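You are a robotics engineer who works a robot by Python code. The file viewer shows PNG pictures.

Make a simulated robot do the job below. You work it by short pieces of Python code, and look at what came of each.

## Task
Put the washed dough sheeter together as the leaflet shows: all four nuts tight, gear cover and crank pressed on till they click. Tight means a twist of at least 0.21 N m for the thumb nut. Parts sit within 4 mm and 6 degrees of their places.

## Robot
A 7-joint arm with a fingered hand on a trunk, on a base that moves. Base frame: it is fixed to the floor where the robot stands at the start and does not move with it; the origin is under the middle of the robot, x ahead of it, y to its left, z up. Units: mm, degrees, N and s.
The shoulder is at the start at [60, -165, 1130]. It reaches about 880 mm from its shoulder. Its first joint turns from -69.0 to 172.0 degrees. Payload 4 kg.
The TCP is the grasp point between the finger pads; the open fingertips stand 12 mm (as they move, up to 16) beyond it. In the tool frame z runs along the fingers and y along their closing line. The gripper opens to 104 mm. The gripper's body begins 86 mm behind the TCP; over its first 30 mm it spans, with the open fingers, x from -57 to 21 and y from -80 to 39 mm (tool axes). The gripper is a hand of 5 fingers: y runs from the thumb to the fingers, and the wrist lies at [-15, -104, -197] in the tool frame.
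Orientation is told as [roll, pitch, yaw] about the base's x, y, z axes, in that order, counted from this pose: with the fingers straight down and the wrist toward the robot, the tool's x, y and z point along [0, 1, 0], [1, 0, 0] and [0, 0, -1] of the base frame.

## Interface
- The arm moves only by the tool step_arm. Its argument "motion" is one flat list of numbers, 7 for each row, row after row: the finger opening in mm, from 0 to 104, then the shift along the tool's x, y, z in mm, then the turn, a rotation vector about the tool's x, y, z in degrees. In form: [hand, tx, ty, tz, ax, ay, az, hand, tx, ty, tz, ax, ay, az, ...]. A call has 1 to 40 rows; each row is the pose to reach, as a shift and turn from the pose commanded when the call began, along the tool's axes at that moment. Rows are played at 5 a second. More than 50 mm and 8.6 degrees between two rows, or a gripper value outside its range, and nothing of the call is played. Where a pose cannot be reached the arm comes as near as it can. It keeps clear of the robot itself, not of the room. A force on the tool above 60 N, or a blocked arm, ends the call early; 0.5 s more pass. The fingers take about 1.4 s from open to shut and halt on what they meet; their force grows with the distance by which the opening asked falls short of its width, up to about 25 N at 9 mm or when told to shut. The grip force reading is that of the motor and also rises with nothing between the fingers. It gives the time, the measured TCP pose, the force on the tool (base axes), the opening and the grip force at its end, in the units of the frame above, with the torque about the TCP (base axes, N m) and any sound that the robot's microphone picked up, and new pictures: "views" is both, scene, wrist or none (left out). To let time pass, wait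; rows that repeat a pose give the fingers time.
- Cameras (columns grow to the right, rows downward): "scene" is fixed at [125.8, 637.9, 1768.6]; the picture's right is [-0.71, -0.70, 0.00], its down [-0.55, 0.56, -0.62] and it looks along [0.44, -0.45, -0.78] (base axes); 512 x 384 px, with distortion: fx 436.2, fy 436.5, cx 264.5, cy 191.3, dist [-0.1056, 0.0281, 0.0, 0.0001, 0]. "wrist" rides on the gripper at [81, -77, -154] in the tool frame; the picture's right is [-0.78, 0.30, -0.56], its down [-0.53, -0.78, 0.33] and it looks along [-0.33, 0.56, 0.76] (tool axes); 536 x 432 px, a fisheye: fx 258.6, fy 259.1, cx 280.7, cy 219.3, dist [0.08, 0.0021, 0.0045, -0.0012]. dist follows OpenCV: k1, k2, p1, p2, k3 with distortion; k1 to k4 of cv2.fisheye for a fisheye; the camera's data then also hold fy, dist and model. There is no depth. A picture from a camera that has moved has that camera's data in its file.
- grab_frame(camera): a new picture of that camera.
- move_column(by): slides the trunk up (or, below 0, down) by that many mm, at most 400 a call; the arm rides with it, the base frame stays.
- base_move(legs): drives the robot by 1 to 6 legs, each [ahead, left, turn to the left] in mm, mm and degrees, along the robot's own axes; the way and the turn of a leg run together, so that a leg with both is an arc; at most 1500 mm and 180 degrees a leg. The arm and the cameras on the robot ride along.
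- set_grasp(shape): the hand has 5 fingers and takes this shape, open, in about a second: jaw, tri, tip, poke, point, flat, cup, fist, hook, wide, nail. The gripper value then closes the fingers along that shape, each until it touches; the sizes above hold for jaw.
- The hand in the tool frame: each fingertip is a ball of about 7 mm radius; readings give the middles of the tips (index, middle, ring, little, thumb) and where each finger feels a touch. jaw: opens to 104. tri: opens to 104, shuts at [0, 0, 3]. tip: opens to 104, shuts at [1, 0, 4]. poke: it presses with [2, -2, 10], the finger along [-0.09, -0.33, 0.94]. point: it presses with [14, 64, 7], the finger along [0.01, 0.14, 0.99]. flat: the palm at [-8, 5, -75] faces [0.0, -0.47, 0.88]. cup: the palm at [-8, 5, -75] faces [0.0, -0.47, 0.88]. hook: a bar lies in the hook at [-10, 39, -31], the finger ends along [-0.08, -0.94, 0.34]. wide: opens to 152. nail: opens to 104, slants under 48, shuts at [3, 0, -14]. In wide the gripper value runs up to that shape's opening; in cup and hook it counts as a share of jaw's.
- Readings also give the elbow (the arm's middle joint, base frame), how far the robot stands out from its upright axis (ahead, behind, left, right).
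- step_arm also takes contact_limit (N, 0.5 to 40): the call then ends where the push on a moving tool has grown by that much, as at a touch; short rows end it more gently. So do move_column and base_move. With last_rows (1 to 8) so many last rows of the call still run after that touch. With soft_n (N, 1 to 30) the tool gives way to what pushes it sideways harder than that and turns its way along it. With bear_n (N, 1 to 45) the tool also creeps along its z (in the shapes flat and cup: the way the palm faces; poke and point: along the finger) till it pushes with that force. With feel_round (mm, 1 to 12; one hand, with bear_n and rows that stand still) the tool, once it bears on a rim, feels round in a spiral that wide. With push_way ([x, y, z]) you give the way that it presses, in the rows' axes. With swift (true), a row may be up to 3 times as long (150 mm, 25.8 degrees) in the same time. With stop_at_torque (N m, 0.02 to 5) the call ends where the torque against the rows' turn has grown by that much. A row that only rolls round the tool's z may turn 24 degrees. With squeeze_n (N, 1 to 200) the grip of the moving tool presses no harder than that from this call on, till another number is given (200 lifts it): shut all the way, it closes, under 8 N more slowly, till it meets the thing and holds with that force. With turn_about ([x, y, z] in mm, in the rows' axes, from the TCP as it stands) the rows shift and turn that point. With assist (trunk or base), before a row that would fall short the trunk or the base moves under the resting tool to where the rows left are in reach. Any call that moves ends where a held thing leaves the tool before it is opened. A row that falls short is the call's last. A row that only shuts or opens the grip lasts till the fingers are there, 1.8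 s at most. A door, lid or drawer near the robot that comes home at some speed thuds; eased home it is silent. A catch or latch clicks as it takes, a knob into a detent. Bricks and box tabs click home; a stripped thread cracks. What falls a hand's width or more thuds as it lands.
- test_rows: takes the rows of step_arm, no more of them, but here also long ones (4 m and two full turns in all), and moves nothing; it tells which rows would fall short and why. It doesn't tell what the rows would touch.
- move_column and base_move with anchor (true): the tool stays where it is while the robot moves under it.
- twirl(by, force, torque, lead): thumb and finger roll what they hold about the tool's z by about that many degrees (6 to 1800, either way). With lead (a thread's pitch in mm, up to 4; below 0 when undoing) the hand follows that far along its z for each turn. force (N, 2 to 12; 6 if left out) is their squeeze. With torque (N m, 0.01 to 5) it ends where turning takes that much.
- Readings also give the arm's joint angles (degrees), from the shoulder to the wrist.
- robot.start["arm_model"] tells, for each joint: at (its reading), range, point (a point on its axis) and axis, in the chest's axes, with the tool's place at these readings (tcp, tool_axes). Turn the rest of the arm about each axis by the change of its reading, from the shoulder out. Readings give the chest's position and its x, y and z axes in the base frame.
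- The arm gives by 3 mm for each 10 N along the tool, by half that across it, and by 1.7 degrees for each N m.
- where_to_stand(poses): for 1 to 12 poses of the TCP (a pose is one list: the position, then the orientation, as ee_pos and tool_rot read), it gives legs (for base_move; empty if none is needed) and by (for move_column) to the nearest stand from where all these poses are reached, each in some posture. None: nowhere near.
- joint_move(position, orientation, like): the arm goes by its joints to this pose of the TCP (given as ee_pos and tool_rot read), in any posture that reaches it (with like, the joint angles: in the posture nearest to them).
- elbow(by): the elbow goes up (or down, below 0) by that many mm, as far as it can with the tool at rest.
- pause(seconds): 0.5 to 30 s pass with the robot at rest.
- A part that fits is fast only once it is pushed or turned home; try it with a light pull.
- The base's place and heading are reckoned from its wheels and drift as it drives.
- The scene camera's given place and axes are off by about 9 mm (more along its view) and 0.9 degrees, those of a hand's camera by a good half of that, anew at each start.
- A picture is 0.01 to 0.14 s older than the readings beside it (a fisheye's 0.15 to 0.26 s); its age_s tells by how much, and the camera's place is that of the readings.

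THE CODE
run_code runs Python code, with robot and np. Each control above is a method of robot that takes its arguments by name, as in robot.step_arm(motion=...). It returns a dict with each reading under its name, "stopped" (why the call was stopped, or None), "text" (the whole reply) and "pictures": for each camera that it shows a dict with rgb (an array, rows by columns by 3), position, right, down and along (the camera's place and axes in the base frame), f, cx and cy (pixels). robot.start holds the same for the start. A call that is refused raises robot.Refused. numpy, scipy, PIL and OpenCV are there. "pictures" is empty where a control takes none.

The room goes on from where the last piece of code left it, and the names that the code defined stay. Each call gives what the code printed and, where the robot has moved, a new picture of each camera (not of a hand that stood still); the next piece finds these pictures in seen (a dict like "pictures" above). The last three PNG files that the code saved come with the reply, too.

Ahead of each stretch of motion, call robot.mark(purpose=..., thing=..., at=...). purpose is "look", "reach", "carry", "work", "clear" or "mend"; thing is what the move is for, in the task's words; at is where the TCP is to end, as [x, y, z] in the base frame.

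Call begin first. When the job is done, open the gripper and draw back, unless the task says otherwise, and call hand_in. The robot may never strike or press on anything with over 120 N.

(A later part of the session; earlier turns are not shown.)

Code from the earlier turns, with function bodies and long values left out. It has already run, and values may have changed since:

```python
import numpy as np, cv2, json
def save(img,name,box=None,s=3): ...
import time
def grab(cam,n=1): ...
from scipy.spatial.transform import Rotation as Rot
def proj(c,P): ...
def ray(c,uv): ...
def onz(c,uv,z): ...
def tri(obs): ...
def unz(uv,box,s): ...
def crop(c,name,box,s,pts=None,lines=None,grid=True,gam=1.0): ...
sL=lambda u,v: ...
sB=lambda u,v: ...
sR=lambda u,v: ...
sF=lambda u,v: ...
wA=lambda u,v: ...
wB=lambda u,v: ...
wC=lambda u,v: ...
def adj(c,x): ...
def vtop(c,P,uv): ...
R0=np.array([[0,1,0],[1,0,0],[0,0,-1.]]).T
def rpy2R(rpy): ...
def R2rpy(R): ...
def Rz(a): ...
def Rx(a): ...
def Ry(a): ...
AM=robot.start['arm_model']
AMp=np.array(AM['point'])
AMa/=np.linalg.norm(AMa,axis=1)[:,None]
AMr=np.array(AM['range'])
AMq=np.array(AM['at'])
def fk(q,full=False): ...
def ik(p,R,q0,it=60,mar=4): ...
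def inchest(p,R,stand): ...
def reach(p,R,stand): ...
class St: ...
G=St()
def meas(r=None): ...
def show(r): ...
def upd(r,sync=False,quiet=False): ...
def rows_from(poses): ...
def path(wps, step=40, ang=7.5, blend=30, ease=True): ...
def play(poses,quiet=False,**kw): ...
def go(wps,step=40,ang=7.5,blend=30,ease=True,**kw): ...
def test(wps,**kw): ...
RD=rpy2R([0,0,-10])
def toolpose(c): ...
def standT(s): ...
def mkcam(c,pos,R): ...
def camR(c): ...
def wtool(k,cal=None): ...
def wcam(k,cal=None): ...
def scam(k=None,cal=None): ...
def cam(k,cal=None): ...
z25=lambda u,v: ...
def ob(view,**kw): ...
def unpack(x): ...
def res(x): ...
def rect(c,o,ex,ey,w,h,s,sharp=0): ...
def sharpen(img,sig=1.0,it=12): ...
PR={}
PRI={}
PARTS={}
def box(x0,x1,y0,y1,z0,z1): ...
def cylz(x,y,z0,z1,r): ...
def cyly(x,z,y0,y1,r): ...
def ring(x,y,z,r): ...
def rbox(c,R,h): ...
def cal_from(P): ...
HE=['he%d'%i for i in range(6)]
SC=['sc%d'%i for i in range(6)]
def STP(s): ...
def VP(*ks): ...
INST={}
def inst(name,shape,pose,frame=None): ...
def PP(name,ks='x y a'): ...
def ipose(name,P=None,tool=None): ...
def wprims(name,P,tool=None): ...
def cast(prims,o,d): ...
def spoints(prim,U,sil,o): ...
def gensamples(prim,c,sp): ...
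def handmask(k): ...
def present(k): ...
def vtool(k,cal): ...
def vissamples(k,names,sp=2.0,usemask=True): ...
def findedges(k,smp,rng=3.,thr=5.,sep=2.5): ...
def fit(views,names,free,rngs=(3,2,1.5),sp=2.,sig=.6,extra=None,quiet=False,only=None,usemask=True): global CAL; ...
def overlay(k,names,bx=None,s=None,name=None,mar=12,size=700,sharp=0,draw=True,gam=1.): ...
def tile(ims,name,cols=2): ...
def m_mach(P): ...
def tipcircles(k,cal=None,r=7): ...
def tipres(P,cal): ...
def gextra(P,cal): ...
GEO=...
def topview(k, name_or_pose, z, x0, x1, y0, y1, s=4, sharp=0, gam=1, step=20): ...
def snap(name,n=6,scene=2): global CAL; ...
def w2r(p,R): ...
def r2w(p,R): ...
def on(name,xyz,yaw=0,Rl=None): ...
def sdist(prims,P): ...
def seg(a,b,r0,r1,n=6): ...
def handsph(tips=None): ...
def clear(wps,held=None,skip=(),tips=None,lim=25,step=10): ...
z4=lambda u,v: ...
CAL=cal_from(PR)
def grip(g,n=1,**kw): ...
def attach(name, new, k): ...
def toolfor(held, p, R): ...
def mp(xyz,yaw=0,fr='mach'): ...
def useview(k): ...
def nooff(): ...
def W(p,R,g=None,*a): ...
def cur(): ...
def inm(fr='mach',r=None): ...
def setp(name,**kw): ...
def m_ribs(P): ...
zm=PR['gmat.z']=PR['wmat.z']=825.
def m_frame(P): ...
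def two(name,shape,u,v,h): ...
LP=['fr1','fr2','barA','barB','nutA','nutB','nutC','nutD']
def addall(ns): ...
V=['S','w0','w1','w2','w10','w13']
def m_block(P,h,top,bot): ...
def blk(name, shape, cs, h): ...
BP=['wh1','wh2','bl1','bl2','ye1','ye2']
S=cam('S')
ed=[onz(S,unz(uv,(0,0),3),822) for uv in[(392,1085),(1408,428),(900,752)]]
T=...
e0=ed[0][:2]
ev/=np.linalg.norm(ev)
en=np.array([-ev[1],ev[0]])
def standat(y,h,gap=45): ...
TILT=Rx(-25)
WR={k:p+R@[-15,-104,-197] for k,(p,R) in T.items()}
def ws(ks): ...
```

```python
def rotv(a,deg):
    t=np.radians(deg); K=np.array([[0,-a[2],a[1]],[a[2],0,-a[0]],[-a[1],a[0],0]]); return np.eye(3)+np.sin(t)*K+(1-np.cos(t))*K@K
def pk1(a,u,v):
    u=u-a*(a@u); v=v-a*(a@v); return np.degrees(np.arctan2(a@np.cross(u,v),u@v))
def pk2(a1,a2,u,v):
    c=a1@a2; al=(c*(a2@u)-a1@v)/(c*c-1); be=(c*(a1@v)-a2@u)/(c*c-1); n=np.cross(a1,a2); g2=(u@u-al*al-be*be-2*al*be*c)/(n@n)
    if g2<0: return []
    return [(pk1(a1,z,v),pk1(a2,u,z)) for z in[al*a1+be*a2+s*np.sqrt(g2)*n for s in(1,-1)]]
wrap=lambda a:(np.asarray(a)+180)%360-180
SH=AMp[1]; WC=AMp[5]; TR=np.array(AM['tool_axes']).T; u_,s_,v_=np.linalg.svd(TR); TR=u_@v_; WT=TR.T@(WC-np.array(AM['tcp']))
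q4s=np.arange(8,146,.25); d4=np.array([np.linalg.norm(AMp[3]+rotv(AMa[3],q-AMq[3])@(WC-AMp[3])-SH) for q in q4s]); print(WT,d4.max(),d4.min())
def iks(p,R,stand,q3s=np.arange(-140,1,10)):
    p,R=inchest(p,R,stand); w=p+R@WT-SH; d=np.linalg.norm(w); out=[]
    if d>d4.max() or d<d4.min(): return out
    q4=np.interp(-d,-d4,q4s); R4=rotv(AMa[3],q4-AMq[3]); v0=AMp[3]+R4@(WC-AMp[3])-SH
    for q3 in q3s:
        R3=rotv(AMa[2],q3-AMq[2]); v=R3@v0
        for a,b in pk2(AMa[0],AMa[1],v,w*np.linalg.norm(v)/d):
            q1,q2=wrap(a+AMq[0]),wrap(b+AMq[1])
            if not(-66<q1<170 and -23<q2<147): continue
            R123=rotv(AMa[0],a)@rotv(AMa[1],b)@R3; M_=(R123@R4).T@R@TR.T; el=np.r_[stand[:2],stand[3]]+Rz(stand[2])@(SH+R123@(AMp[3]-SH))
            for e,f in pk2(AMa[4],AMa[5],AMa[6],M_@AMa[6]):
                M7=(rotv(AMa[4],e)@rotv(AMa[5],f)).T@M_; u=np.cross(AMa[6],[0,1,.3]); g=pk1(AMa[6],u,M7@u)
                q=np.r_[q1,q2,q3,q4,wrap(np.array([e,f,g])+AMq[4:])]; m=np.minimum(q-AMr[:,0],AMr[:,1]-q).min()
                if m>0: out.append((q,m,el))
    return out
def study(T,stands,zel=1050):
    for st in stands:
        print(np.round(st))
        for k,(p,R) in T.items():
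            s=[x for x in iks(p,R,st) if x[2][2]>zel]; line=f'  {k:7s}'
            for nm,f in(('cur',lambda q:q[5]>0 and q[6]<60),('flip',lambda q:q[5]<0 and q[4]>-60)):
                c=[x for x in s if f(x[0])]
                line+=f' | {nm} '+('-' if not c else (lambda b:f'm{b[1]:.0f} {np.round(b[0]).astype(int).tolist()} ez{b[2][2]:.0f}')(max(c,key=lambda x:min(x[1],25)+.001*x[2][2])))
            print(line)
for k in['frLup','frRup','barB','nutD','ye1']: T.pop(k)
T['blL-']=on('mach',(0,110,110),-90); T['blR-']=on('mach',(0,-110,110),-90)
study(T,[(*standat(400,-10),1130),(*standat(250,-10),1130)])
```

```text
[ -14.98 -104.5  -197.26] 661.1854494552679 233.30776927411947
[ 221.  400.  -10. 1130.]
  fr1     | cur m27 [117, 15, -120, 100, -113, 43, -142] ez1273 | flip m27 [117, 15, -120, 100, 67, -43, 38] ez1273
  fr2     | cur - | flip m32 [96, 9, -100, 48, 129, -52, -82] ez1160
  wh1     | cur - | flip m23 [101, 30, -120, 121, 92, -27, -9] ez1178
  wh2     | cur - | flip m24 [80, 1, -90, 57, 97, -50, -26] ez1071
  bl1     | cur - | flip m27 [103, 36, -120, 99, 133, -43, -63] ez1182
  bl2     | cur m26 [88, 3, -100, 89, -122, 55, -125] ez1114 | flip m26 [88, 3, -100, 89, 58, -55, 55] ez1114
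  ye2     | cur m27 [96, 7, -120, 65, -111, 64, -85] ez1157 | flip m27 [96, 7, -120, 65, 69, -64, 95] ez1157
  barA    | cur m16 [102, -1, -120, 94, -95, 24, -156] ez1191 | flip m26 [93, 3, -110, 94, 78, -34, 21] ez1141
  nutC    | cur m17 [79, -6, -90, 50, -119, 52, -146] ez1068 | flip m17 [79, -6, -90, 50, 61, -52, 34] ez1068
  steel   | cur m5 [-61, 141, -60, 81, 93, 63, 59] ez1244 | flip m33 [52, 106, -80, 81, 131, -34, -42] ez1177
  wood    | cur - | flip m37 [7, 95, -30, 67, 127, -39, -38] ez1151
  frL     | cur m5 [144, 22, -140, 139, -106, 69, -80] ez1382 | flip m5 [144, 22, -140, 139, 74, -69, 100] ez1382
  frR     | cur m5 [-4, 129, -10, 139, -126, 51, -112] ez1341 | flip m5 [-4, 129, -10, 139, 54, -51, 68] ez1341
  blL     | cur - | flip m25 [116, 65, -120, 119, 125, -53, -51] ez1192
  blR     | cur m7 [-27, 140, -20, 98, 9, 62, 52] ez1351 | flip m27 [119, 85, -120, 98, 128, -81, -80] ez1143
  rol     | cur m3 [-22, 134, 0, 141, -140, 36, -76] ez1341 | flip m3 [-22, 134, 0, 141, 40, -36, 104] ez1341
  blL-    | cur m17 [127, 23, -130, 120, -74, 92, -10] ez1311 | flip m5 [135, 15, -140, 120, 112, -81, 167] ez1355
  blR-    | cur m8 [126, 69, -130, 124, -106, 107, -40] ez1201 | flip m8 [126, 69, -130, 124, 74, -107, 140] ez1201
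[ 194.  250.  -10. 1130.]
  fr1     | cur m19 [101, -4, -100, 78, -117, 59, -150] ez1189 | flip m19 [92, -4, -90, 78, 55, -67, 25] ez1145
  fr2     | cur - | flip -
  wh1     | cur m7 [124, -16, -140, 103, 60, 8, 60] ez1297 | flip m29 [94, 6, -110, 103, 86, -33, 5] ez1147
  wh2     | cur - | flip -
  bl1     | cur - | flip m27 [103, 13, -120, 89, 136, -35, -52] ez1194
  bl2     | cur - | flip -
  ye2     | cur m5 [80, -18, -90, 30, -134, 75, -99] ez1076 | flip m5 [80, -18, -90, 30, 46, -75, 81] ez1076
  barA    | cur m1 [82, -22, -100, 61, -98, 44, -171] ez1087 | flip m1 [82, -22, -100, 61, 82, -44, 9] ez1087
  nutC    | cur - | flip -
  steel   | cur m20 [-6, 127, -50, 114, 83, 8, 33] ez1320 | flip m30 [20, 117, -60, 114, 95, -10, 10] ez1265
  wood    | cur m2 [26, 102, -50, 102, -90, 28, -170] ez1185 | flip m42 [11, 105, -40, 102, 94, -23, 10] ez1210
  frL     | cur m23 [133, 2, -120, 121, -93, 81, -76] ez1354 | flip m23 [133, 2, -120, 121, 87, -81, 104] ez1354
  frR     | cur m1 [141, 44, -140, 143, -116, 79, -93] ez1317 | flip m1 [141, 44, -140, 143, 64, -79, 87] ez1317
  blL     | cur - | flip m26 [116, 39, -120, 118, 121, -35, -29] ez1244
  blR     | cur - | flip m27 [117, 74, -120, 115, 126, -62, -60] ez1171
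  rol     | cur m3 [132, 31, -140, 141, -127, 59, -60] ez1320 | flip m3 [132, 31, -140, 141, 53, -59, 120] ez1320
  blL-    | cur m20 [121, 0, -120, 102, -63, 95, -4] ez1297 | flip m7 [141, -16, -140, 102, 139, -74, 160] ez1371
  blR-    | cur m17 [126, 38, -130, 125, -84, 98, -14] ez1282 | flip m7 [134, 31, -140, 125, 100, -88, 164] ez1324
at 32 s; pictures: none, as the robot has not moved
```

```python
def study(T,stands,zel=1090):
    for st in stands:
        print(np.round(st))
        for k,(p,R) in T.items():
            c=[x for x in iks(p,R,st) if x[2][2]>zel and x[0][5]<0 and x[0][4]>-60]
            print(f'  {k:7s}','-' if not c else (lambda b:f'n{len(c)} m{b[1]:.0f} {np.round(b[0]).astype(int).tolist()} el{np.round(b[2]).astype(int).tolist()}')(max(c,key=lambda x:min(x[1],25)+.001*x[2][2])))
TILT=Rx(-30)
T={'fr1':on('fr1',(0,0,138)),'frR':on('mach',(0,-110,138)),'frRup':on('mach',(0,-110,340)),'fr2':on('fr2',(0,0,138),Rl=TILT),'fr2up':on('fr2',(0,0,180),Rl=TILT),'frL':on('mach',(0,110,138),Rl=TILT),'frLup':on('mach',(0,110,340),Rl=TILT),
'wh2':on('wh2',(0,0,15),90),'bl2':on('bl2',(0,0,35),90),'ye2':on('ye2',(0,0,15),-90),'nutC':on('nutC',(0,0,10),20),'steel':on('steel',(0,15,0)),'wood':on('wood',(0,15,0)),'rol':on('mach',(0,15,80)),'rolup':on('mach',(0,15,220)),'blL':on('mach',(0,110,110),90),'blR':on('mach',(0,-110,110),90)}
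study(T,[(200,420,-10,1130),(207,450,-10,1180)])
```

```text
[ 200  420  -10 1130]
  fr1     n7 m27 [113, 20, -120, 84, 117, -36, -3] el[510, 97, 1248]
  frR     n10 m20 [25, 109, -30, 124, 82, -46, 35] el[145, -68, 1228]
  frRup   n14 m24 [19, 123, 0, 109, 115, -63, 19] el[139, -27, 1311]
  fr2     n6 m33 [95, 10, -100, 46, 130, -50, -88] el[555, 151, 1155]
  fr2up   n7 m32 [99, 9, -100, 45, 132, -53, -87] el[553, 154, 1178]
  frL     n5 m10 [132, 31, -130, 134, 69, -85, 90] el[429, 47, 1319]
  frLup   n5 m16 [146, 38, -110, 120, 91, -99, 61] el[353, 27, 1358]
  wh2     n4 m23 [85, 0, -100, 51, 113, -47, -35] el[565, 206, 1097]
  bl2     n5 m26 [96, 3, -110, 86, 66, -45, 56] el[563, 189, 1159]
  ye2     n5 m27 [95, 6, -120, 58, 70, -62, 89] el[559, 168, 1149]
  nutC    n5 m16 [84, -7, -100, 43, 75, -45, 29] el[567, 250, 1091]
  steel   n8 m30 [42, 101, -70, 74, 134, -36, -45] el[143, -80, 1170]
  wood    n13 m27 [102, 86, -120, 58, 124, -44, -40] el[212, -93, 1129]
  rol     n11 m8 [-23, 133, 0, 136, 44, -33, 99] el[293, -17, 1336]
  rolup   n12 m12 [150, 77, -130, 132, 82, -74, 55] el[229, -85, 1205]
  blL     n8 m27 [116, 64, -120, 113, 128, -55, -56] el[328, -73, 1192]
  blR     n11 m27 [117, 81, -120, 91, 131, -82, -84] el[235, -93, 1153]
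[ 207  450  -10 1180]
  fr1     n8 m27 [107, 25, -120, 86, 111, -33, -3] el[514, 101, 1266]
  frR     n13 m23 [2, 123, -30, 121, 80, -18, 41] el[197, -11, 1357]
  frRup   n15 m32 [26, 115, -10, 111, 106, -63, 18] el[139, -21, 1313]
  fr2     n7 m34 [90, 14, -100, 49, 130, -47, -92] el[554, 157, 1179]
  fr2up   n8 m34 [94, 14, -100, 50, 130, -49, -90] el[553, 155, 1202]
  frL     n6 m8 [120, 39, -130, 136, 55, -90, 89] el[440, 35, 1305]
  frLup   n6 m17 [148, 42, -120, 127, 86, -92, 64] el[342, 39, 1399]
  wh2     n5 m26 [84, 3, -110, 52, 124, -40, -42] el[569, 220, 1140]
  bl2     n5 m27 [97, 4, -120, 89, 60, -37, 64] el[568, 210, 1210]
  ye2     n6 m27 [90, 10, -120, 58, 65, -58, 91] el[562, 179, 1169]
  nutC    n6 m21 [75, -2, -90, 46, 62, -46, 27] el[564, 255, 1091]
  steel   n11 m25 [71, 94, -100, 62, 139, -38, -55] el[172, -57, 1178]
  wood    n12 m29 [67, 79, -90, 42, 135, -45, -54] el[255, -61, 1147]
  rol     n15 m11 [-29, 119, 0, 133, 37, -37, 90] el[279, -33, 1313]
  rolup   n16 m11 [1, 118, 0, 133, 80, -47, 57] el[201, -21, 1340]
  blL     n10 m27 [108, 68, -120, 111, 125, -54, -62] el[321, -50, 1217]
  blR     n14 m27 [110, 81, -120, 85, 131, -80, -93] el[244, -63, 1193]
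at 32 s; pictures: none, as the robot has not moved
```

```python
nooff(); p,R=cur()
robot.mark(purpose='clear',thing='drip tray',at=[565,105,1105])
go([W([565,105,1105],RD,138)]); print(G.last['elbow'])
snap('w14')
if G.last['elbow'][2]>1130:
    robot.mark(purpose='reach',thing='side frame',at=[640,530,1105])
    r=robot.base_move(legs=[[0,434,0]]); upd(r,sync=True); print(r['robot x, y, heading'],r['elbow']); G.stand=2
    snap('w15')
```

```text
time_s:33.9 | ee_pos:[563.7, 104.4, 1105.1] | tool_rot:[0.2, -0.1, -9.6] | ft_force:[0.4, -0.5, -0.3] | torque:[0.0, -0.04, 0.04] | finger_gap:138.5 | grip_force:0.0 | joint angles:[119.2, 0.4, -84.3, 101.6, -96.9, 96.6, -80.0]   {"joints allow a turn about the tool's z of": [80.0, -80.0]}
[447.5, -217.8, 1296.9]
time_s:36.8 | ee_pos:[643.8, 535.2, 1105.4] | tool_rot:[0.2, -0.1, -9.7] | ft_force:[0.8, -0.8, -0.4] | torque:[0.04, 0.0, -0.01] | finger_gap:138.5 | grip_force:0.0 | joint angles:[119.2, 0.3, -84.2, 101.6, -96.9, 96.7, -79.9]   
[205.5, 426.3, -10.2] [527.9, 220.1, 1296.8]
at 37 s; pictures: scene, wrist
```

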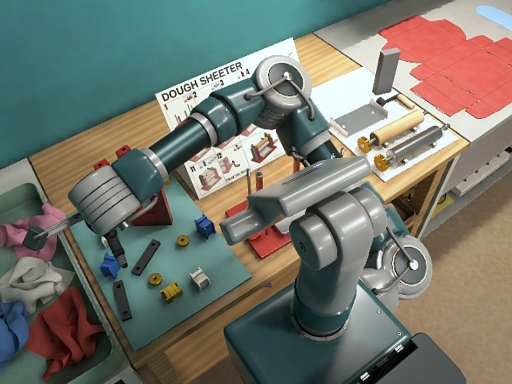

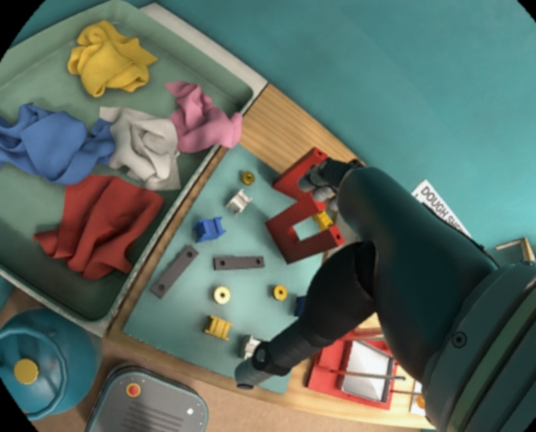

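```python
LM=['mach','gmat','fr1','fr2','barA','barB','bl2','wh2','ye1']
fit(['w14'],['mach','leaf','wmat','gmat','fr1','fr2'],VP('w14'))
fit(['w15'],LM,STP(2),rngs=(7,5,3,2))
fit(['w15'],LM,STP(2)+VP('w15'),rngs=(2,1.5))
overlay('w15',G.scene,(110,130,440,432),4,'a.png',sharp=1.)
```

```text
v_w14_0=-0.41(0.20) v_w14_1=1.04(0.15) v_w14_2=1.36(0.22) v_w14_3=-0.04(0.03) v_w14_4=0.06(0.04) v_w14_5=0.03(0.02)
{'w14': (2635, 0.16)}
st2_0=0.51(0.18) st2_1=-1.55(0.16) st2_2=0.15(0.04)
{'w15': (1540, 0.42)}
st2_0=1.13(0.80) st2_1=-1.86(0.63) st2_2=0.13(0.08) v_w15_0=-0.00(0.55) v_w15_1=-0.01(0.55) v_w15_2=-0.78(0.34) v_w15_3=0.04(0.05) v_w15_4=0.13(0.06) v_w15_5=-0.01(0.07)
{'w15': (1483, 0.36)}
at 37 s; pictures: a.png
```

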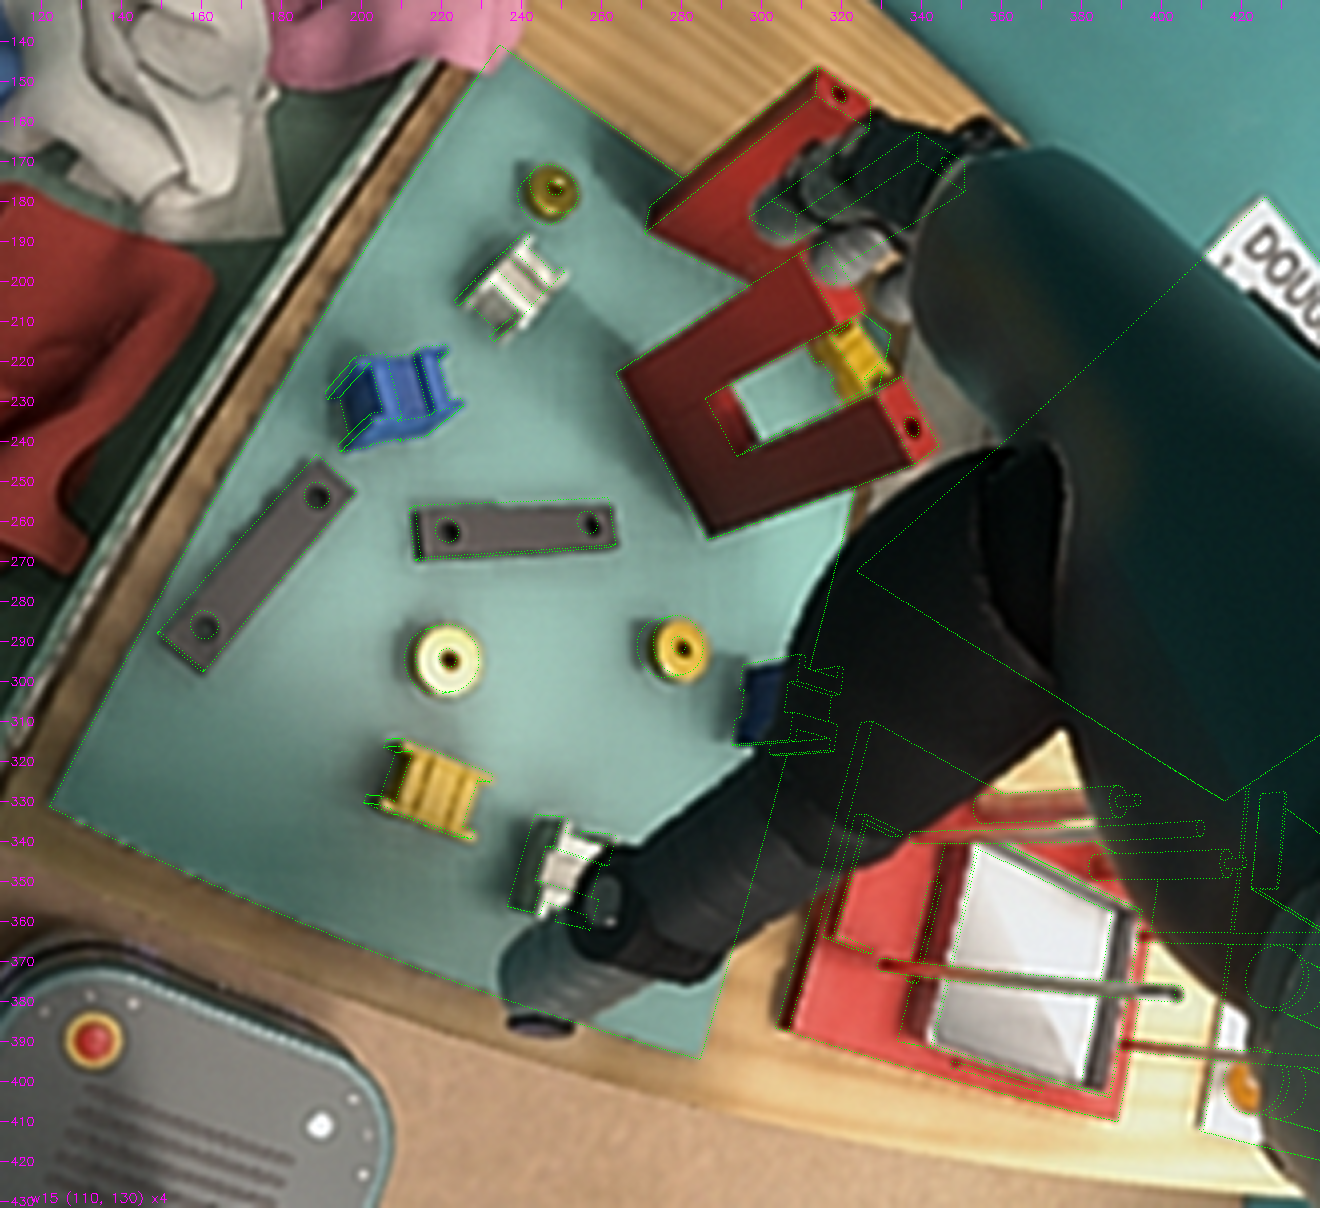

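```python
def mystand():
    c=np.array(G.last['chest position']); Q,t=standT(CAL['st'][G.stand]); c=Q@c+t
    return (c[0],c[1],G.last['robot x, y, heading'][2]+CAL['st'][G.stand][2],c[2])
def fkw(q):
    st=mystand(); p,R,pts,ax=fk(q,True); o=np.array([st[0],st[1],st[3]]); Q=Rz(st[2]); return o+Q@p,Q@R,o+pts@Q.T
print(mystand(),fkw(G.last['joint angles'])[0])
pt,Rt=on('fr1',(0,0,270))
c=[x for x in iks(pt,Rt,mystand()) if x[0][5]<0]
for q,m,el in c: print(np.round(q),round(m),np.round(el))
q0=np.array(G.last['joint angles']); q1=[x for x in c if x[0][2]==-100][0][0]
for t in np.linspace(0,1,9):
    p,R,pts=fkw(q0+(q1-q0)*t); print(np.round(p),np.round(R[:,2],2),np.round(pts[3]))
```

```text
(np.float64(208.41901755233303), np.float64(421.6787482446115), np.float64(-10.073883279524138), np.float64(1128.8)) [ 640.98  533.52 1107.26]
[ 138.   10. -140.   79.  164.  -39.  -28.] 0 [ 464.  162. 1368.]
[ 133.   15. -130.   79.  147.  -42.  -18.] 17 [ 474.  133. 1344.]
[ 127.   19. -120.   79.  134.  -47.  -10.] 27 [ 485.  111. 1318.]
[ 121.   21. -110.   79.  123.  -52.   -5.] 37 [ 495.   96. 1290.]
[ 115.   23. -100.   79.  113.  -57.   -1.] 46 [ 506.   86. 1260.]
[108.  23. -90.  79. 105. -63.   1.] 46 [ 516.   81. 1230.]
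[102.  23. -80.  79.  97. -69.   2.] 46 [ 526.   82. 1199.]
[ 96.  21. -70.  79.  90. -76.   3.] 39 [ 535.   89. 1168.]
[ 90.  19. -60.  79.  82. -82.   2.] 33 [ 544.  101. 1138.]
[ 84.  15. -50.  79.  74. -89.   1.] 26 [ 551.  120. 1108.]
[ 79.  10. -40.  79.  65. -96.  -2.] 19 [ 558.  145. 1080.]
[  75.    4.  -30.   79.   56. -103.   -6.] 12 [ 562.  178. 1057.]
[  72.   -3.  -20.   79.   44. -109.  -11.] 6 [ 564.  217. 1040.]
[  69.  -11.  -10.   79.   32. -114.  -19.] 1 [ 563.  260. 1031.]
[ 641.  534. 1107.] [ 0.01  0.   -1.  ] [ 531.  215. 1297.]
[ 579.  592. 1096.] [-0.41  0.41 -0.82] [ 531.  198. 1294.]
[ 550.  650. 1156.] [-0.54  0.78 -0.32] [ 529.  181. 1290.]
[ 591.  681. 1250.] [-0.23  0.95  0.22] [ 527.  165. 1286.]
[ 697.  659. 1319.] [0.35 0.81 0.47] [ 525.  148. 1281.]
[ 816.  587. 1320.] [0.85 0.45 0.28] [ 521.  132. 1276.]
[ 888.  494. 1253.] [ 0.97  0.08 -0.25] [ 517.  116. 1271.]
[ 881.  419. 1158.] [ 0.62 -0.08 -0.78] [ 512.  101. 1266.]
[ 807.  383. 1095.] [ 0. -0. -1.] [ 506.   86. 1260.]
at 37 s; pictures: none, as the robot has not moved
```

```python
nooff(); pt,Rt=on('fr1',(0,2,235))
q1=[x for x in iks(pt,Rt,mystand()) if x[0][5]<0 and x[0][2]==-100][0][0]
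p,R=w2r(pt,Rt)
robot.mark(purpose='reach',thing='side frame',at=list(map(float,p-[0,0,97])))
r=robot.joint_move(position=list(map(float,p)),orientation=list(map(float,R2rpy(R))),like=list(map(float,q1))); upd(r,sync=True); print(p,R2rpy(R),r['elbow'])
snap('w16')
fit(['w16'],LM+['leaf','bl1','wh1'],VP('w16'),rngs=(4,3,2))
overlay('w16',G.scene,(0,0,536,432),2.5,'a.png',sharp=1.)
```

```text
time_s:42.1 | ee_pos:[804.8, 385.5, 1059.5] | tool_rot:[0.4, -0.2, 45.9] | ft_force:[0.1, 1.0, 0.7] | torque:[-0.01, 0.0, 0.01] | finger_gap:138.5 | grip_force:0.0 | joint angles:[109.2, 24.7, -96.2, 82.7, 106.0, -56.9, 1.9]   
[ 804.52  385.42 1060.  ] [ 0.    0.   45.81] [511.3, 78.6, 1230.7]
v_w16_0=0.09(0.16) v_w16_1=-3.51(0.14) v_w16_2=-0.37(0.20) v_w16_3=-0.29(0.04) v_w16_4=0.11(0.04) v_w16_5=-0.20(0.03)
{'w16': (2360, 0.36)}
at 42 s; pictures: scene, wrist, a.png
```

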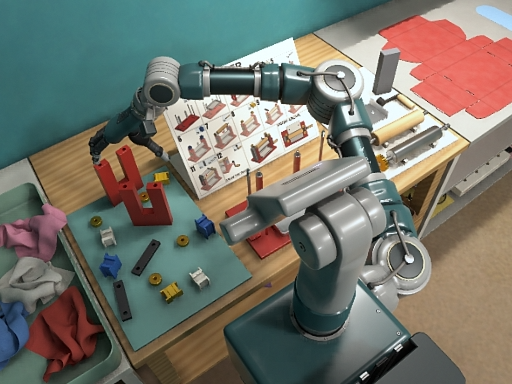

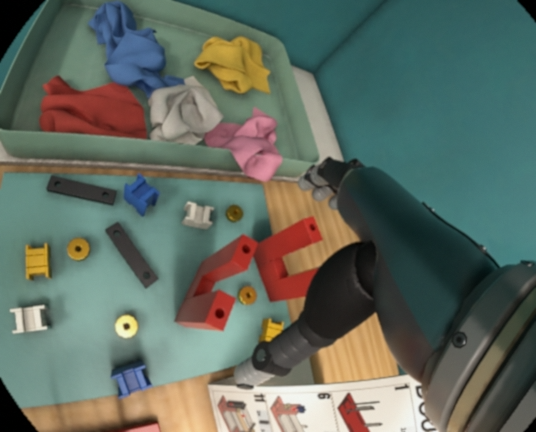

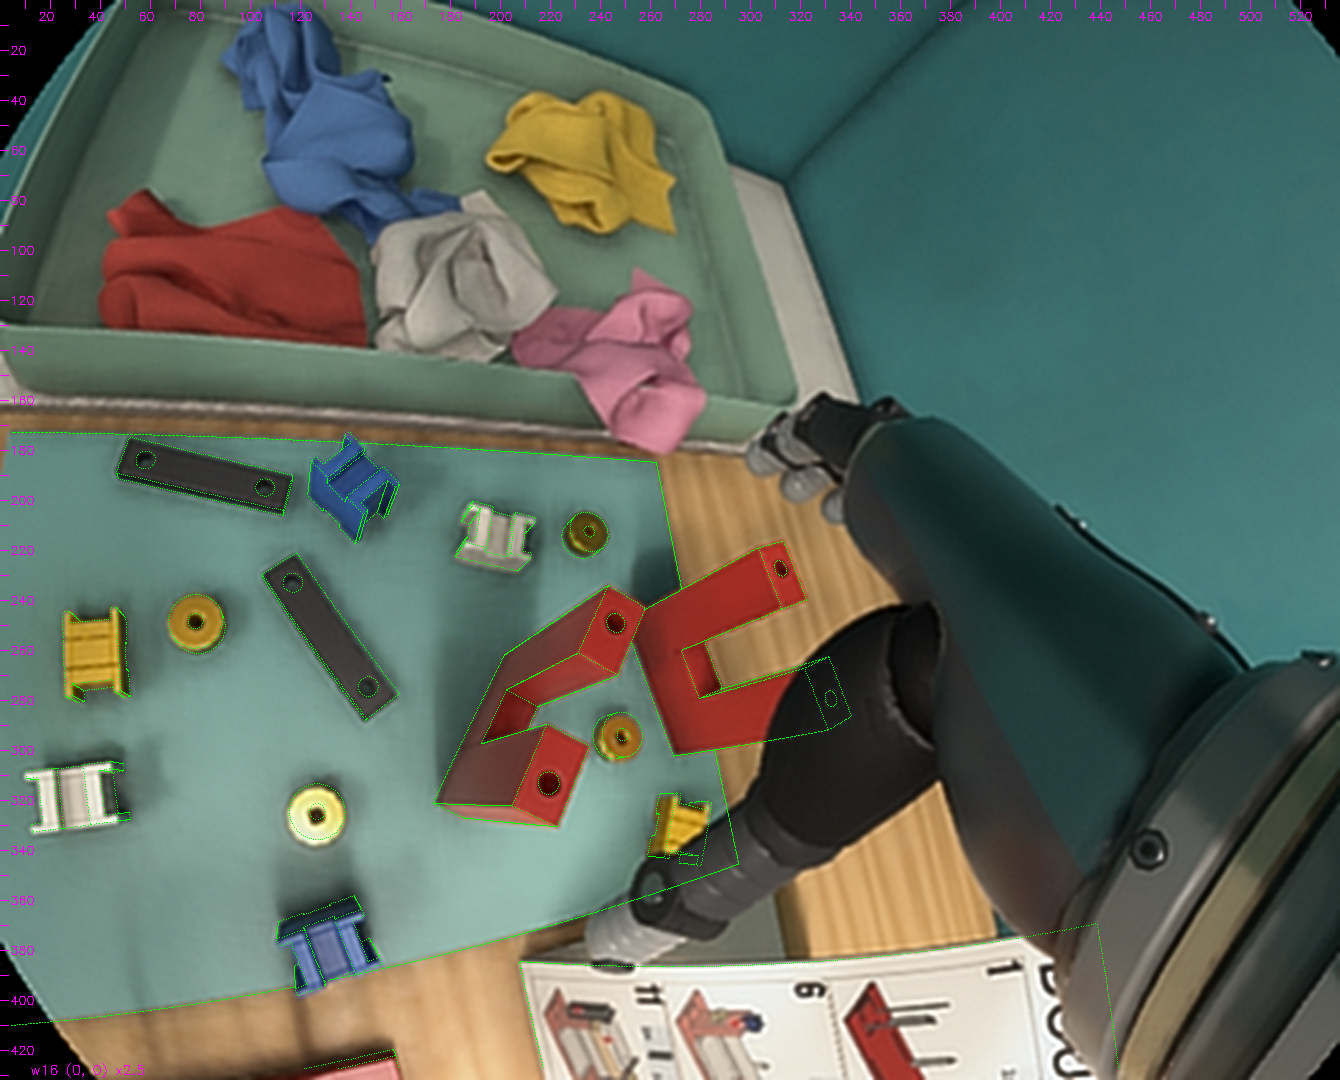

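```python
PARTS['none']=lambda P:[]; inst('tab','none',[0,0,825,0,0,0])
for n in['gmat','wmat','tray','tray2','feed','cover']+LP+BP: INST[n]=(INST[n][0],'tab'); PR[n+'.z']=0.
PRI['lt']=(1,1); PR['lt']=1.5
BV=['w0','w1','w2','w3','w4','w10','w13','w14','w15','w16']
def gextra(P,cal): return tipres(P,cal)
BN=['mach','leaf','gmat','wmat','feed','cover','wood','steel']+LP[:4]+BP
GEO2=[g for g in GEO if g not in('gmat.z','wmat.z')]+['tab.z','rh','poh','pt']+sum([PP(n) for n in['feed','cover']+LP[:4]+BP],[])+PP('wood','x y z a')+PP('steel','x y z a')+'Fw Ft Fh Fs Fb Fhr Bl Bw Bh Bhr cvh'.split()
t=time.time()
fit(['S']+BV,BN,HE+SC+STP(0)+STP(2)+VP(*BV)+GEO2,sp=3.5,extra=gextra,rngs=(2,1.5),quiet=True); print(time.time()-t)
def pr(ns): print(' '.join(f'{n}={PR[n]:.2f}' for n in ns))
pr(HE+SC+STP(0)+STP(2)); pr(GEO2)
for k in BV: print(k,CAL['v'][k])
print(tipres(PR,CAL))
```

```text
20.259110927581787
he0=0.49 he1=-1.93 he2=-1.82 he3=-0.09 he4=0.11 he5=0.29 sc0=-8.25 sc1=6.57 sc2=21.87 sc3=0.47 sc4=-0.48 sc5=0.58 st0_0=3.15 st0_1=-0.80 st0_2=-0.37 st2_0=1.50 st2_1=-2.60 st2_2=0.10
mach.x=579.59 mach.y=93.99 mach.z=834.44 mach.a=-11.25 leaf.x=741.23 leaf.y=44.54 leaf.z=827.07 leaf.ry=29.41 leaf.a=-10.26 gmat.x=754.23 gmat.y=429.05 gmat.a=-9.53 wmat.x=635.23 wmat.y=-344.54 wmat.a=-12.38 rdx=36.12 rdy=110.43 rr=3.67 px0=-83.90 px1=85.34 py0=-135.36 py1=160.08 pox=70.52 poy=60.21 por=8.66 lw=210.76 lh=301.08 gw=154.30 gl=220.00 ww=155.40 wl=220.39 tab.z=829.24 rh=176.94 poh=94.60 pt=10.24 feed.x=658.18 feed.y=-297.27 feed.a=-12.56 cover.x=686.83 cover.y=-466.69 cover.a=63.77 fr1.x=804.86 fr1.y=385.41 fr1.a=46.20 fr2.x=934.53 fr2.y=379.98 fr2.a=91.45 barA.x=678.26 barA.y=568.62 barA.a=-22.12 barB.x=731.33 barB.y=461.59 barB.a=-68.03 wh1.x=586.42 wh1.y=409.37 wh1.a=-6.41 wh2.x=842.34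 wh2.y=498.40 wh2.a=-23.79 bl1.x=683.73 bl1.y=308.12 bl1.a=-0.08 bl2.x=760.26 bl2.y=539.97 bl2.a=-56.16 ye1.x=608.50 ye1.y=476.35 ye1.a=83.43 ye2.x=902.05 ye2.y=284.48 ye2.a=55.35 wood.x=538.40 wood.y=-326.22 wood.z=857.45 wood.a=-12.41 steel.x=461.49 steel.y=-301.72 steel.z=855.75 steel.a=-12.40 Fw=49.70 Ft=9.71 Fh=149.29 Fs=16.02 Fb=51.66 Fhr=4.23 Bl=50.04 Bw=11.21 Bh=7.98 Bhr=4.43 cvh=159.52
w0 [ 0.01 -0.   -0.5   0.01  0.1   0.02]
w1 [ 0.41  0.97 -0.52  0.12  0.09  0.04]
w2 [ 0.3  -0.2  -0.25  0.03  0.12  0.03]
w3 [-0.64 -0.05  0.28  0.08  0.12  0.08]
w4 [ 0.11 -0.03  1.09 -0.05  0.07 -0.01]
w10 [ 0.77  0.5  -0.46  0.1   0.11  0.07]
w13 [ 1.21  0.92 -0.25  0.11  0.03  0.07]
w14 [-0.46  0.62  1.06  0.05  0.03  0.07]
w15 [-0.5   0.76 -0.43  0.08  0.09  0.02]
w16 [ 0.5  -0.77  0.48 -0.14  0.07 -0.05]
[ 0.8   1.67  0.15  1.5  -0.42  2.22  2.08 -1.27  0.42 -0.51  0.48 -1.75  1.83 -0.04 -0.08 -1.91  1.48  0.74 -0.27 -0.54  1.2   1.86  0.25  0.5 ]
at 42 s; pictures: none, as the robot has not moved
```

```python
useview('w16')
wp=[W(*on('fr1',(0,2.5,135.5)),138)]; clear(wp)
r=go(wp,step=25); print(inm('fr1'),r['fingertips'])
snap('w17')
fit(['w17'],[n for n in LM if n!='fr1']+['leaf','bl1','wh1'],VP('w17'),rngs=(3,2))
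old=[PR[k] for k in PP('fr1')]
fit(['w17','S:w17'],['fr1'],PP('fr1'),rngs=(3,2)); print(old)
def intool(name,k):
    p,R=ipose(name,PR,wtool(k)); tp,tR=wtool(k); U=tR@R0.T; return np.r_[U.T@(p-tp),Rot.from_matrix(U.T@R).as_euler('xyz',degrees=True)]
print(intool('fr1','w17'))
tile([overlay('w17',['fr1','fr2'],(130,130,380,400),3,sharp=1.),overlay('S:w17',['fr1','fr2'],(85,120,195,235),7)],'a.png')
```

```text
offset [ 0.82 -0.36  0.08] [-0.18  0.08 -0.06]
clearance {'fr1/fing': (17.4, '10/10'), 'fr1/thumb': (19.8, '10/10')}
time_s:44.1 | ee_pos:[802.6, 388.8, 964.9] | tool_rot:[-0.2, -0.2, 46.0] | ft_force:[0.3, -0.5, -0.3] | torque:[0.05, -0.01, 0.04] | finger_gap:138.5 | grip_force:0.1 | joint angles:[101.8, 25.7, -101.0, 87.7, 97.0, -47.7, 6.0]   {"joints allow a turn about the tool's z of": [170.0, -90.0]}
[ -0.06   1.71 135.66  -0.2   -0.2   -0.1 ] [[5.9, 74.4, -8.9], [-10.7, 76.4, -6.7], [-27.7, 75.3, -10.1], [-43.8, 72.3, -31.5], [0.0, -77.4, -9.4]]
v_w17_0=0.91(0.12) v_w17_1=-0.85(0.14) v_w17_2=-0.01(0.16) v_w17_3=-0.12(0.05) v_w17_4=0.12(0.04) v_w17_5=-0.15(0.02)
{'w17': (1946, 0.28)}
fr1.x=804.72(0.13) fr1.y=385.21(0.06) fr1.a=46.32(0.13)
{'w17': (647, 0.16), 'S:w17': (229, 0.16)}
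[804.8643006456437, 385.4092759771193, 46.19941531435682]
[  -0.37   -0.45 -135.53    0.13    0.02    0.42]
at 44 s; pictures: scene, wrist, a.png
```

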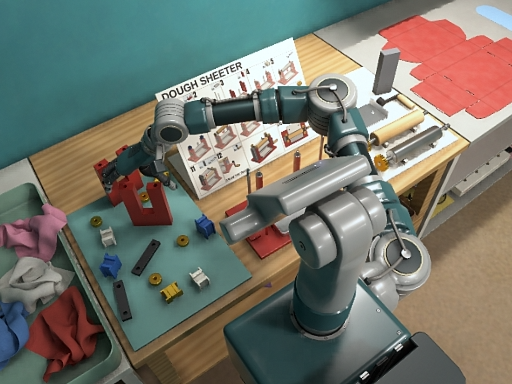

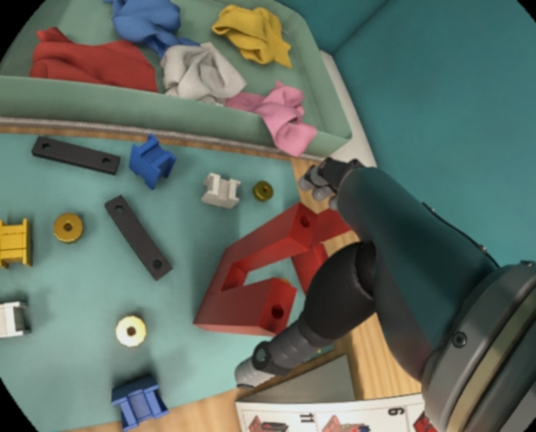

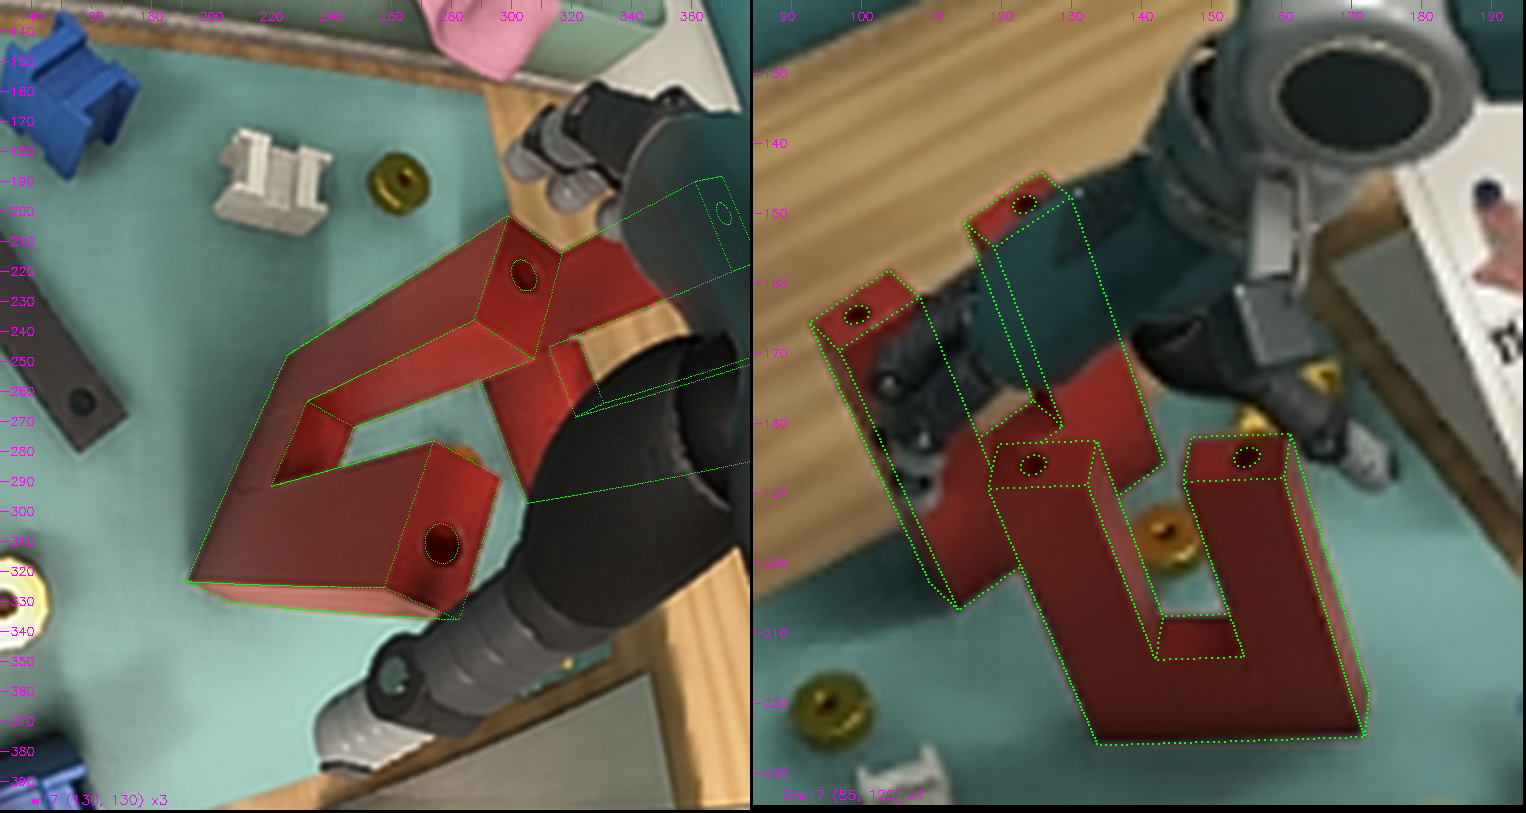

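```python
p,R=cur(); t=W(p+R@[1.4,0,0],R)
r=play([(t[0],t[1],118),(t[0],t[1],88),(t[0],t[1],88)],squeeze_n=20); print(r['fingertips'])
snap('w18'); 
fit(['w18'],[n for n in LM if n!='fr1']+['leaf','bl1','wh1'],VP('w18'),rngs=(3,2))
inst('fr1b','frame',[PR['fr1.'+k] for k in'x y z rx ry a'.split()],'tab'); G.views['w18']['inst']=[n if n!='fr1' else 'fr1b' for n in G.scene]
fit(['w18','S:w18'],['fr1b'],PP('fr1b','x y z rx ry a'),rngs=(4,3,2)); print(intool('fr1b','w18'))
tile([overlay('w18',['fr1b'],(130,130,380,400),3,sharp=1.),overlay('S:w18',['fr1b'],(85,120,195,235),7)],'a.png')
```

```text
time_s:46.0 | ee_pos:[799.5, 388.4, 967.3] | tool_rot:[-0.1, -0.4, 45.8] | ft_force:[-1.3, -0.8, 3.1] | torque:[0.1, -0.1, -0.03] | finger_gap:92.0 | grip_force:14.3 | joint angles:[102.0, 25.8, -100.9, 88.0, 96.9, -47.6, 6.3]   {'mean force': [-1.34, -1.15, 3.73], 'touch': [[7.3, 50.8, -9.7], [-10.6, 49.5, 4.2], None, None, [1.3, -50.0, -11.2]], "joints allow a turn about the tool's z of": [170.0, -90.0]}
[[6.1, 55.4, 3.1], [-11.1, 55.5, 3.8], [-27.9, 48.4, 0.4], [-42.8, 48.7, -14.7], [-0.3, -57.0, 2.0]]
v_w18_0=1.79(0.13) v_w18_1=-1.29(0.16) v_w18_2=-0.11(0.15) v_w18_3=-0.17(0.05) v_w18_4=0.13(0.05) v_w18_5=-0.09(0.02)
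{'w18': (1984, 0.31)}
fr1b.x=802.86(0.25) fr1b.y=383.73(0.16) fr1b.z=0.94(0.62) fr1b.rx=0.03(0.13) fr1b.ry=0.05(0.15) fr1b.a=46.60(0.19)
{'w18': (532, 0.13), 'S:w18': (194, 0.25)}
[  -1.86   -1.17 -136.88    0.13    0.26    0.77]
at 46 s; pictures: scene, wrist, a.png
```

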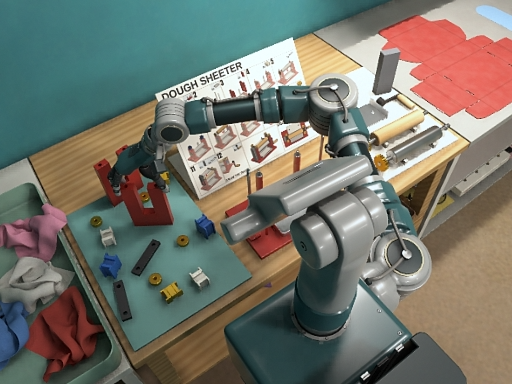

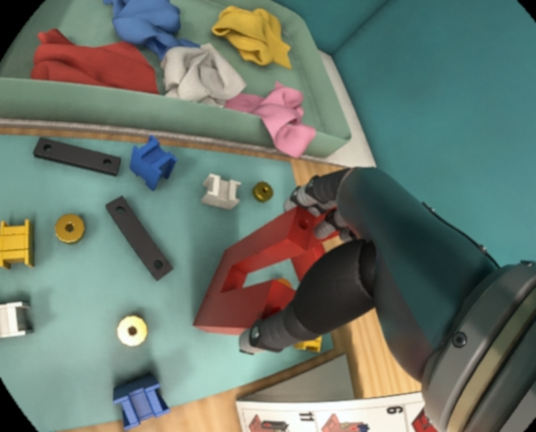

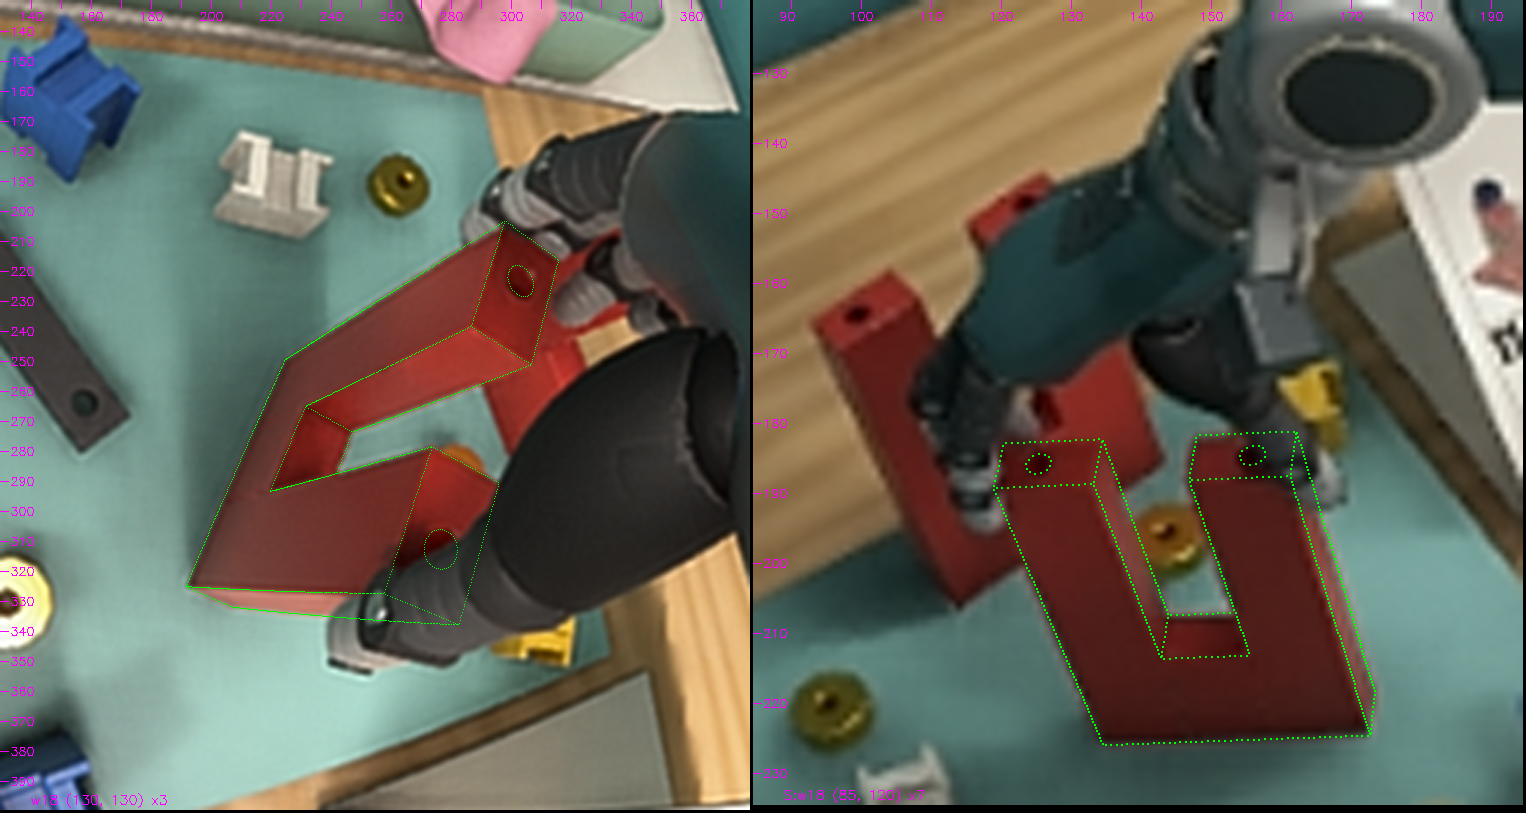

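```python
def he_touch(P,cal):
    p,R=ipose('fr1b',P); tp,tR=wtool('w18',cal); q=(p+R@[0,0,P['Fh']]-tp)@tR
    return [(q[1]-0.1)/.4,(q[2]+10.8)/.7]
attach('fr1b','frH','w18'); G.scene=[n for n in G.scene if n!='fr1']
setp('frH',x=0,z=-138.4)
nooff(); p,R=cur()
pe,Re=toolfor('frH',*mp((0,-PR['rdy'],PR['rh']+15)))
robot.mark(purpose='carry',thing='side frame',at=list(map(float,pe-[0,0,192])))
wp=[W(p+[0,0,60],R,None,20),W(p+[-25,-10,215],R,None,35),W(pe+[0,0,18],Re,None,35),W(pe,Re,None,15)]
clear(wp,'frH',skip=['gmat'],lim=30); test(wp)
```

```text
clearance {'mach/held': (16.2, '29/29')}
every row is in reach
fingertips at the last pose, as now bent (base frame): [[610.0, -15.0, 1165.0], [606.0, -31.0, 1164.0], [597.0, -47.0, 1168.0], [594.0, -61.0, 1183.0], [499.0, 3.0, 1165.0]]
at 46 s; pictures: scene, wrist
```

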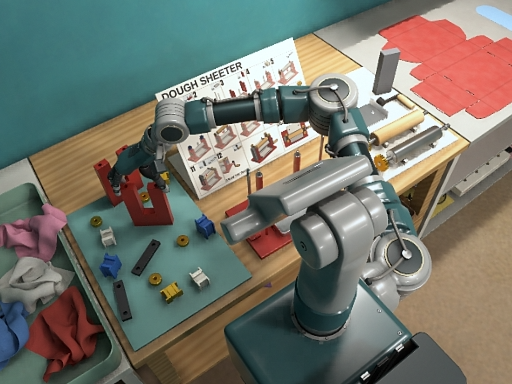

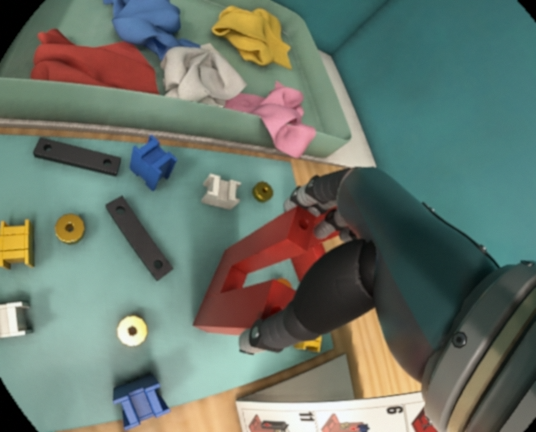

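```python
r=go([W(p+[0,0,25],R,86)],step=12)
ok=r['ft_force'][2]<-1 and r['finger_gap']>88 and not r['stopped']
snap('w19',4); fit(['w19','S:w19'],['frH'],PP('frH','x y z rx ry a'),rngs=(4,3,2))
if ok and abs(PR['frH.z']+138)<4:
    wp=[W(p+[-25,-10,215],R,None,35),W(pe+[0,0,18],Re,None,35),W(pe,Re,None,15)]
    r=go(wp,blend=50); print(r['elbow'],r['fingertips'])
    snap('w20',8)
    fit(['w20'],['mach','leaf','gmat','wmat','ribs'],VP('w20'),rngs=(4,3,2))
    fit(['w20','S:w20'],['frH'],PP('frH','x y z rx ry a'),rngs=(4,3,2))
    tile([overlay('w20',['frH','mach'],(80,150,380,400),4,sharp=1.)],'a.png')
```

```text
time_s:48.0 | ee_pos:[801.0, 390.0, 990.3] | tool_rot:[-0.1, -0.1, 45.9] | ft_force:[-0.3, 0.7, -6.2] | torque:[-0.01, 0.01, -0.02] | finger_gap:93.8 | grip_force:20.1 | joint angles:[103.5, 25.7, -99.1, 87.6, 98.5, -50.4, 5.9]   {'touch': [[6.5, 49.7, -7.5], [-10.7, 49.8, 5.3], None, None, [0.0, -49.9, -1.1]], "joints allow a turn about the tool's z of": [170.0, -90.0]}
frH.x=9.37(0.20) frH.y=2.00(0.23) frH.z=-142.10(0.65) frH.rx=1.28(0.13) frH.ry=-4.49(0.13) frH.a=0.05(0.21)
{'w19': (539, 0.14), 'S:w19': (207, 0.21)}
at 48 s; pictures: scene, wrist
```

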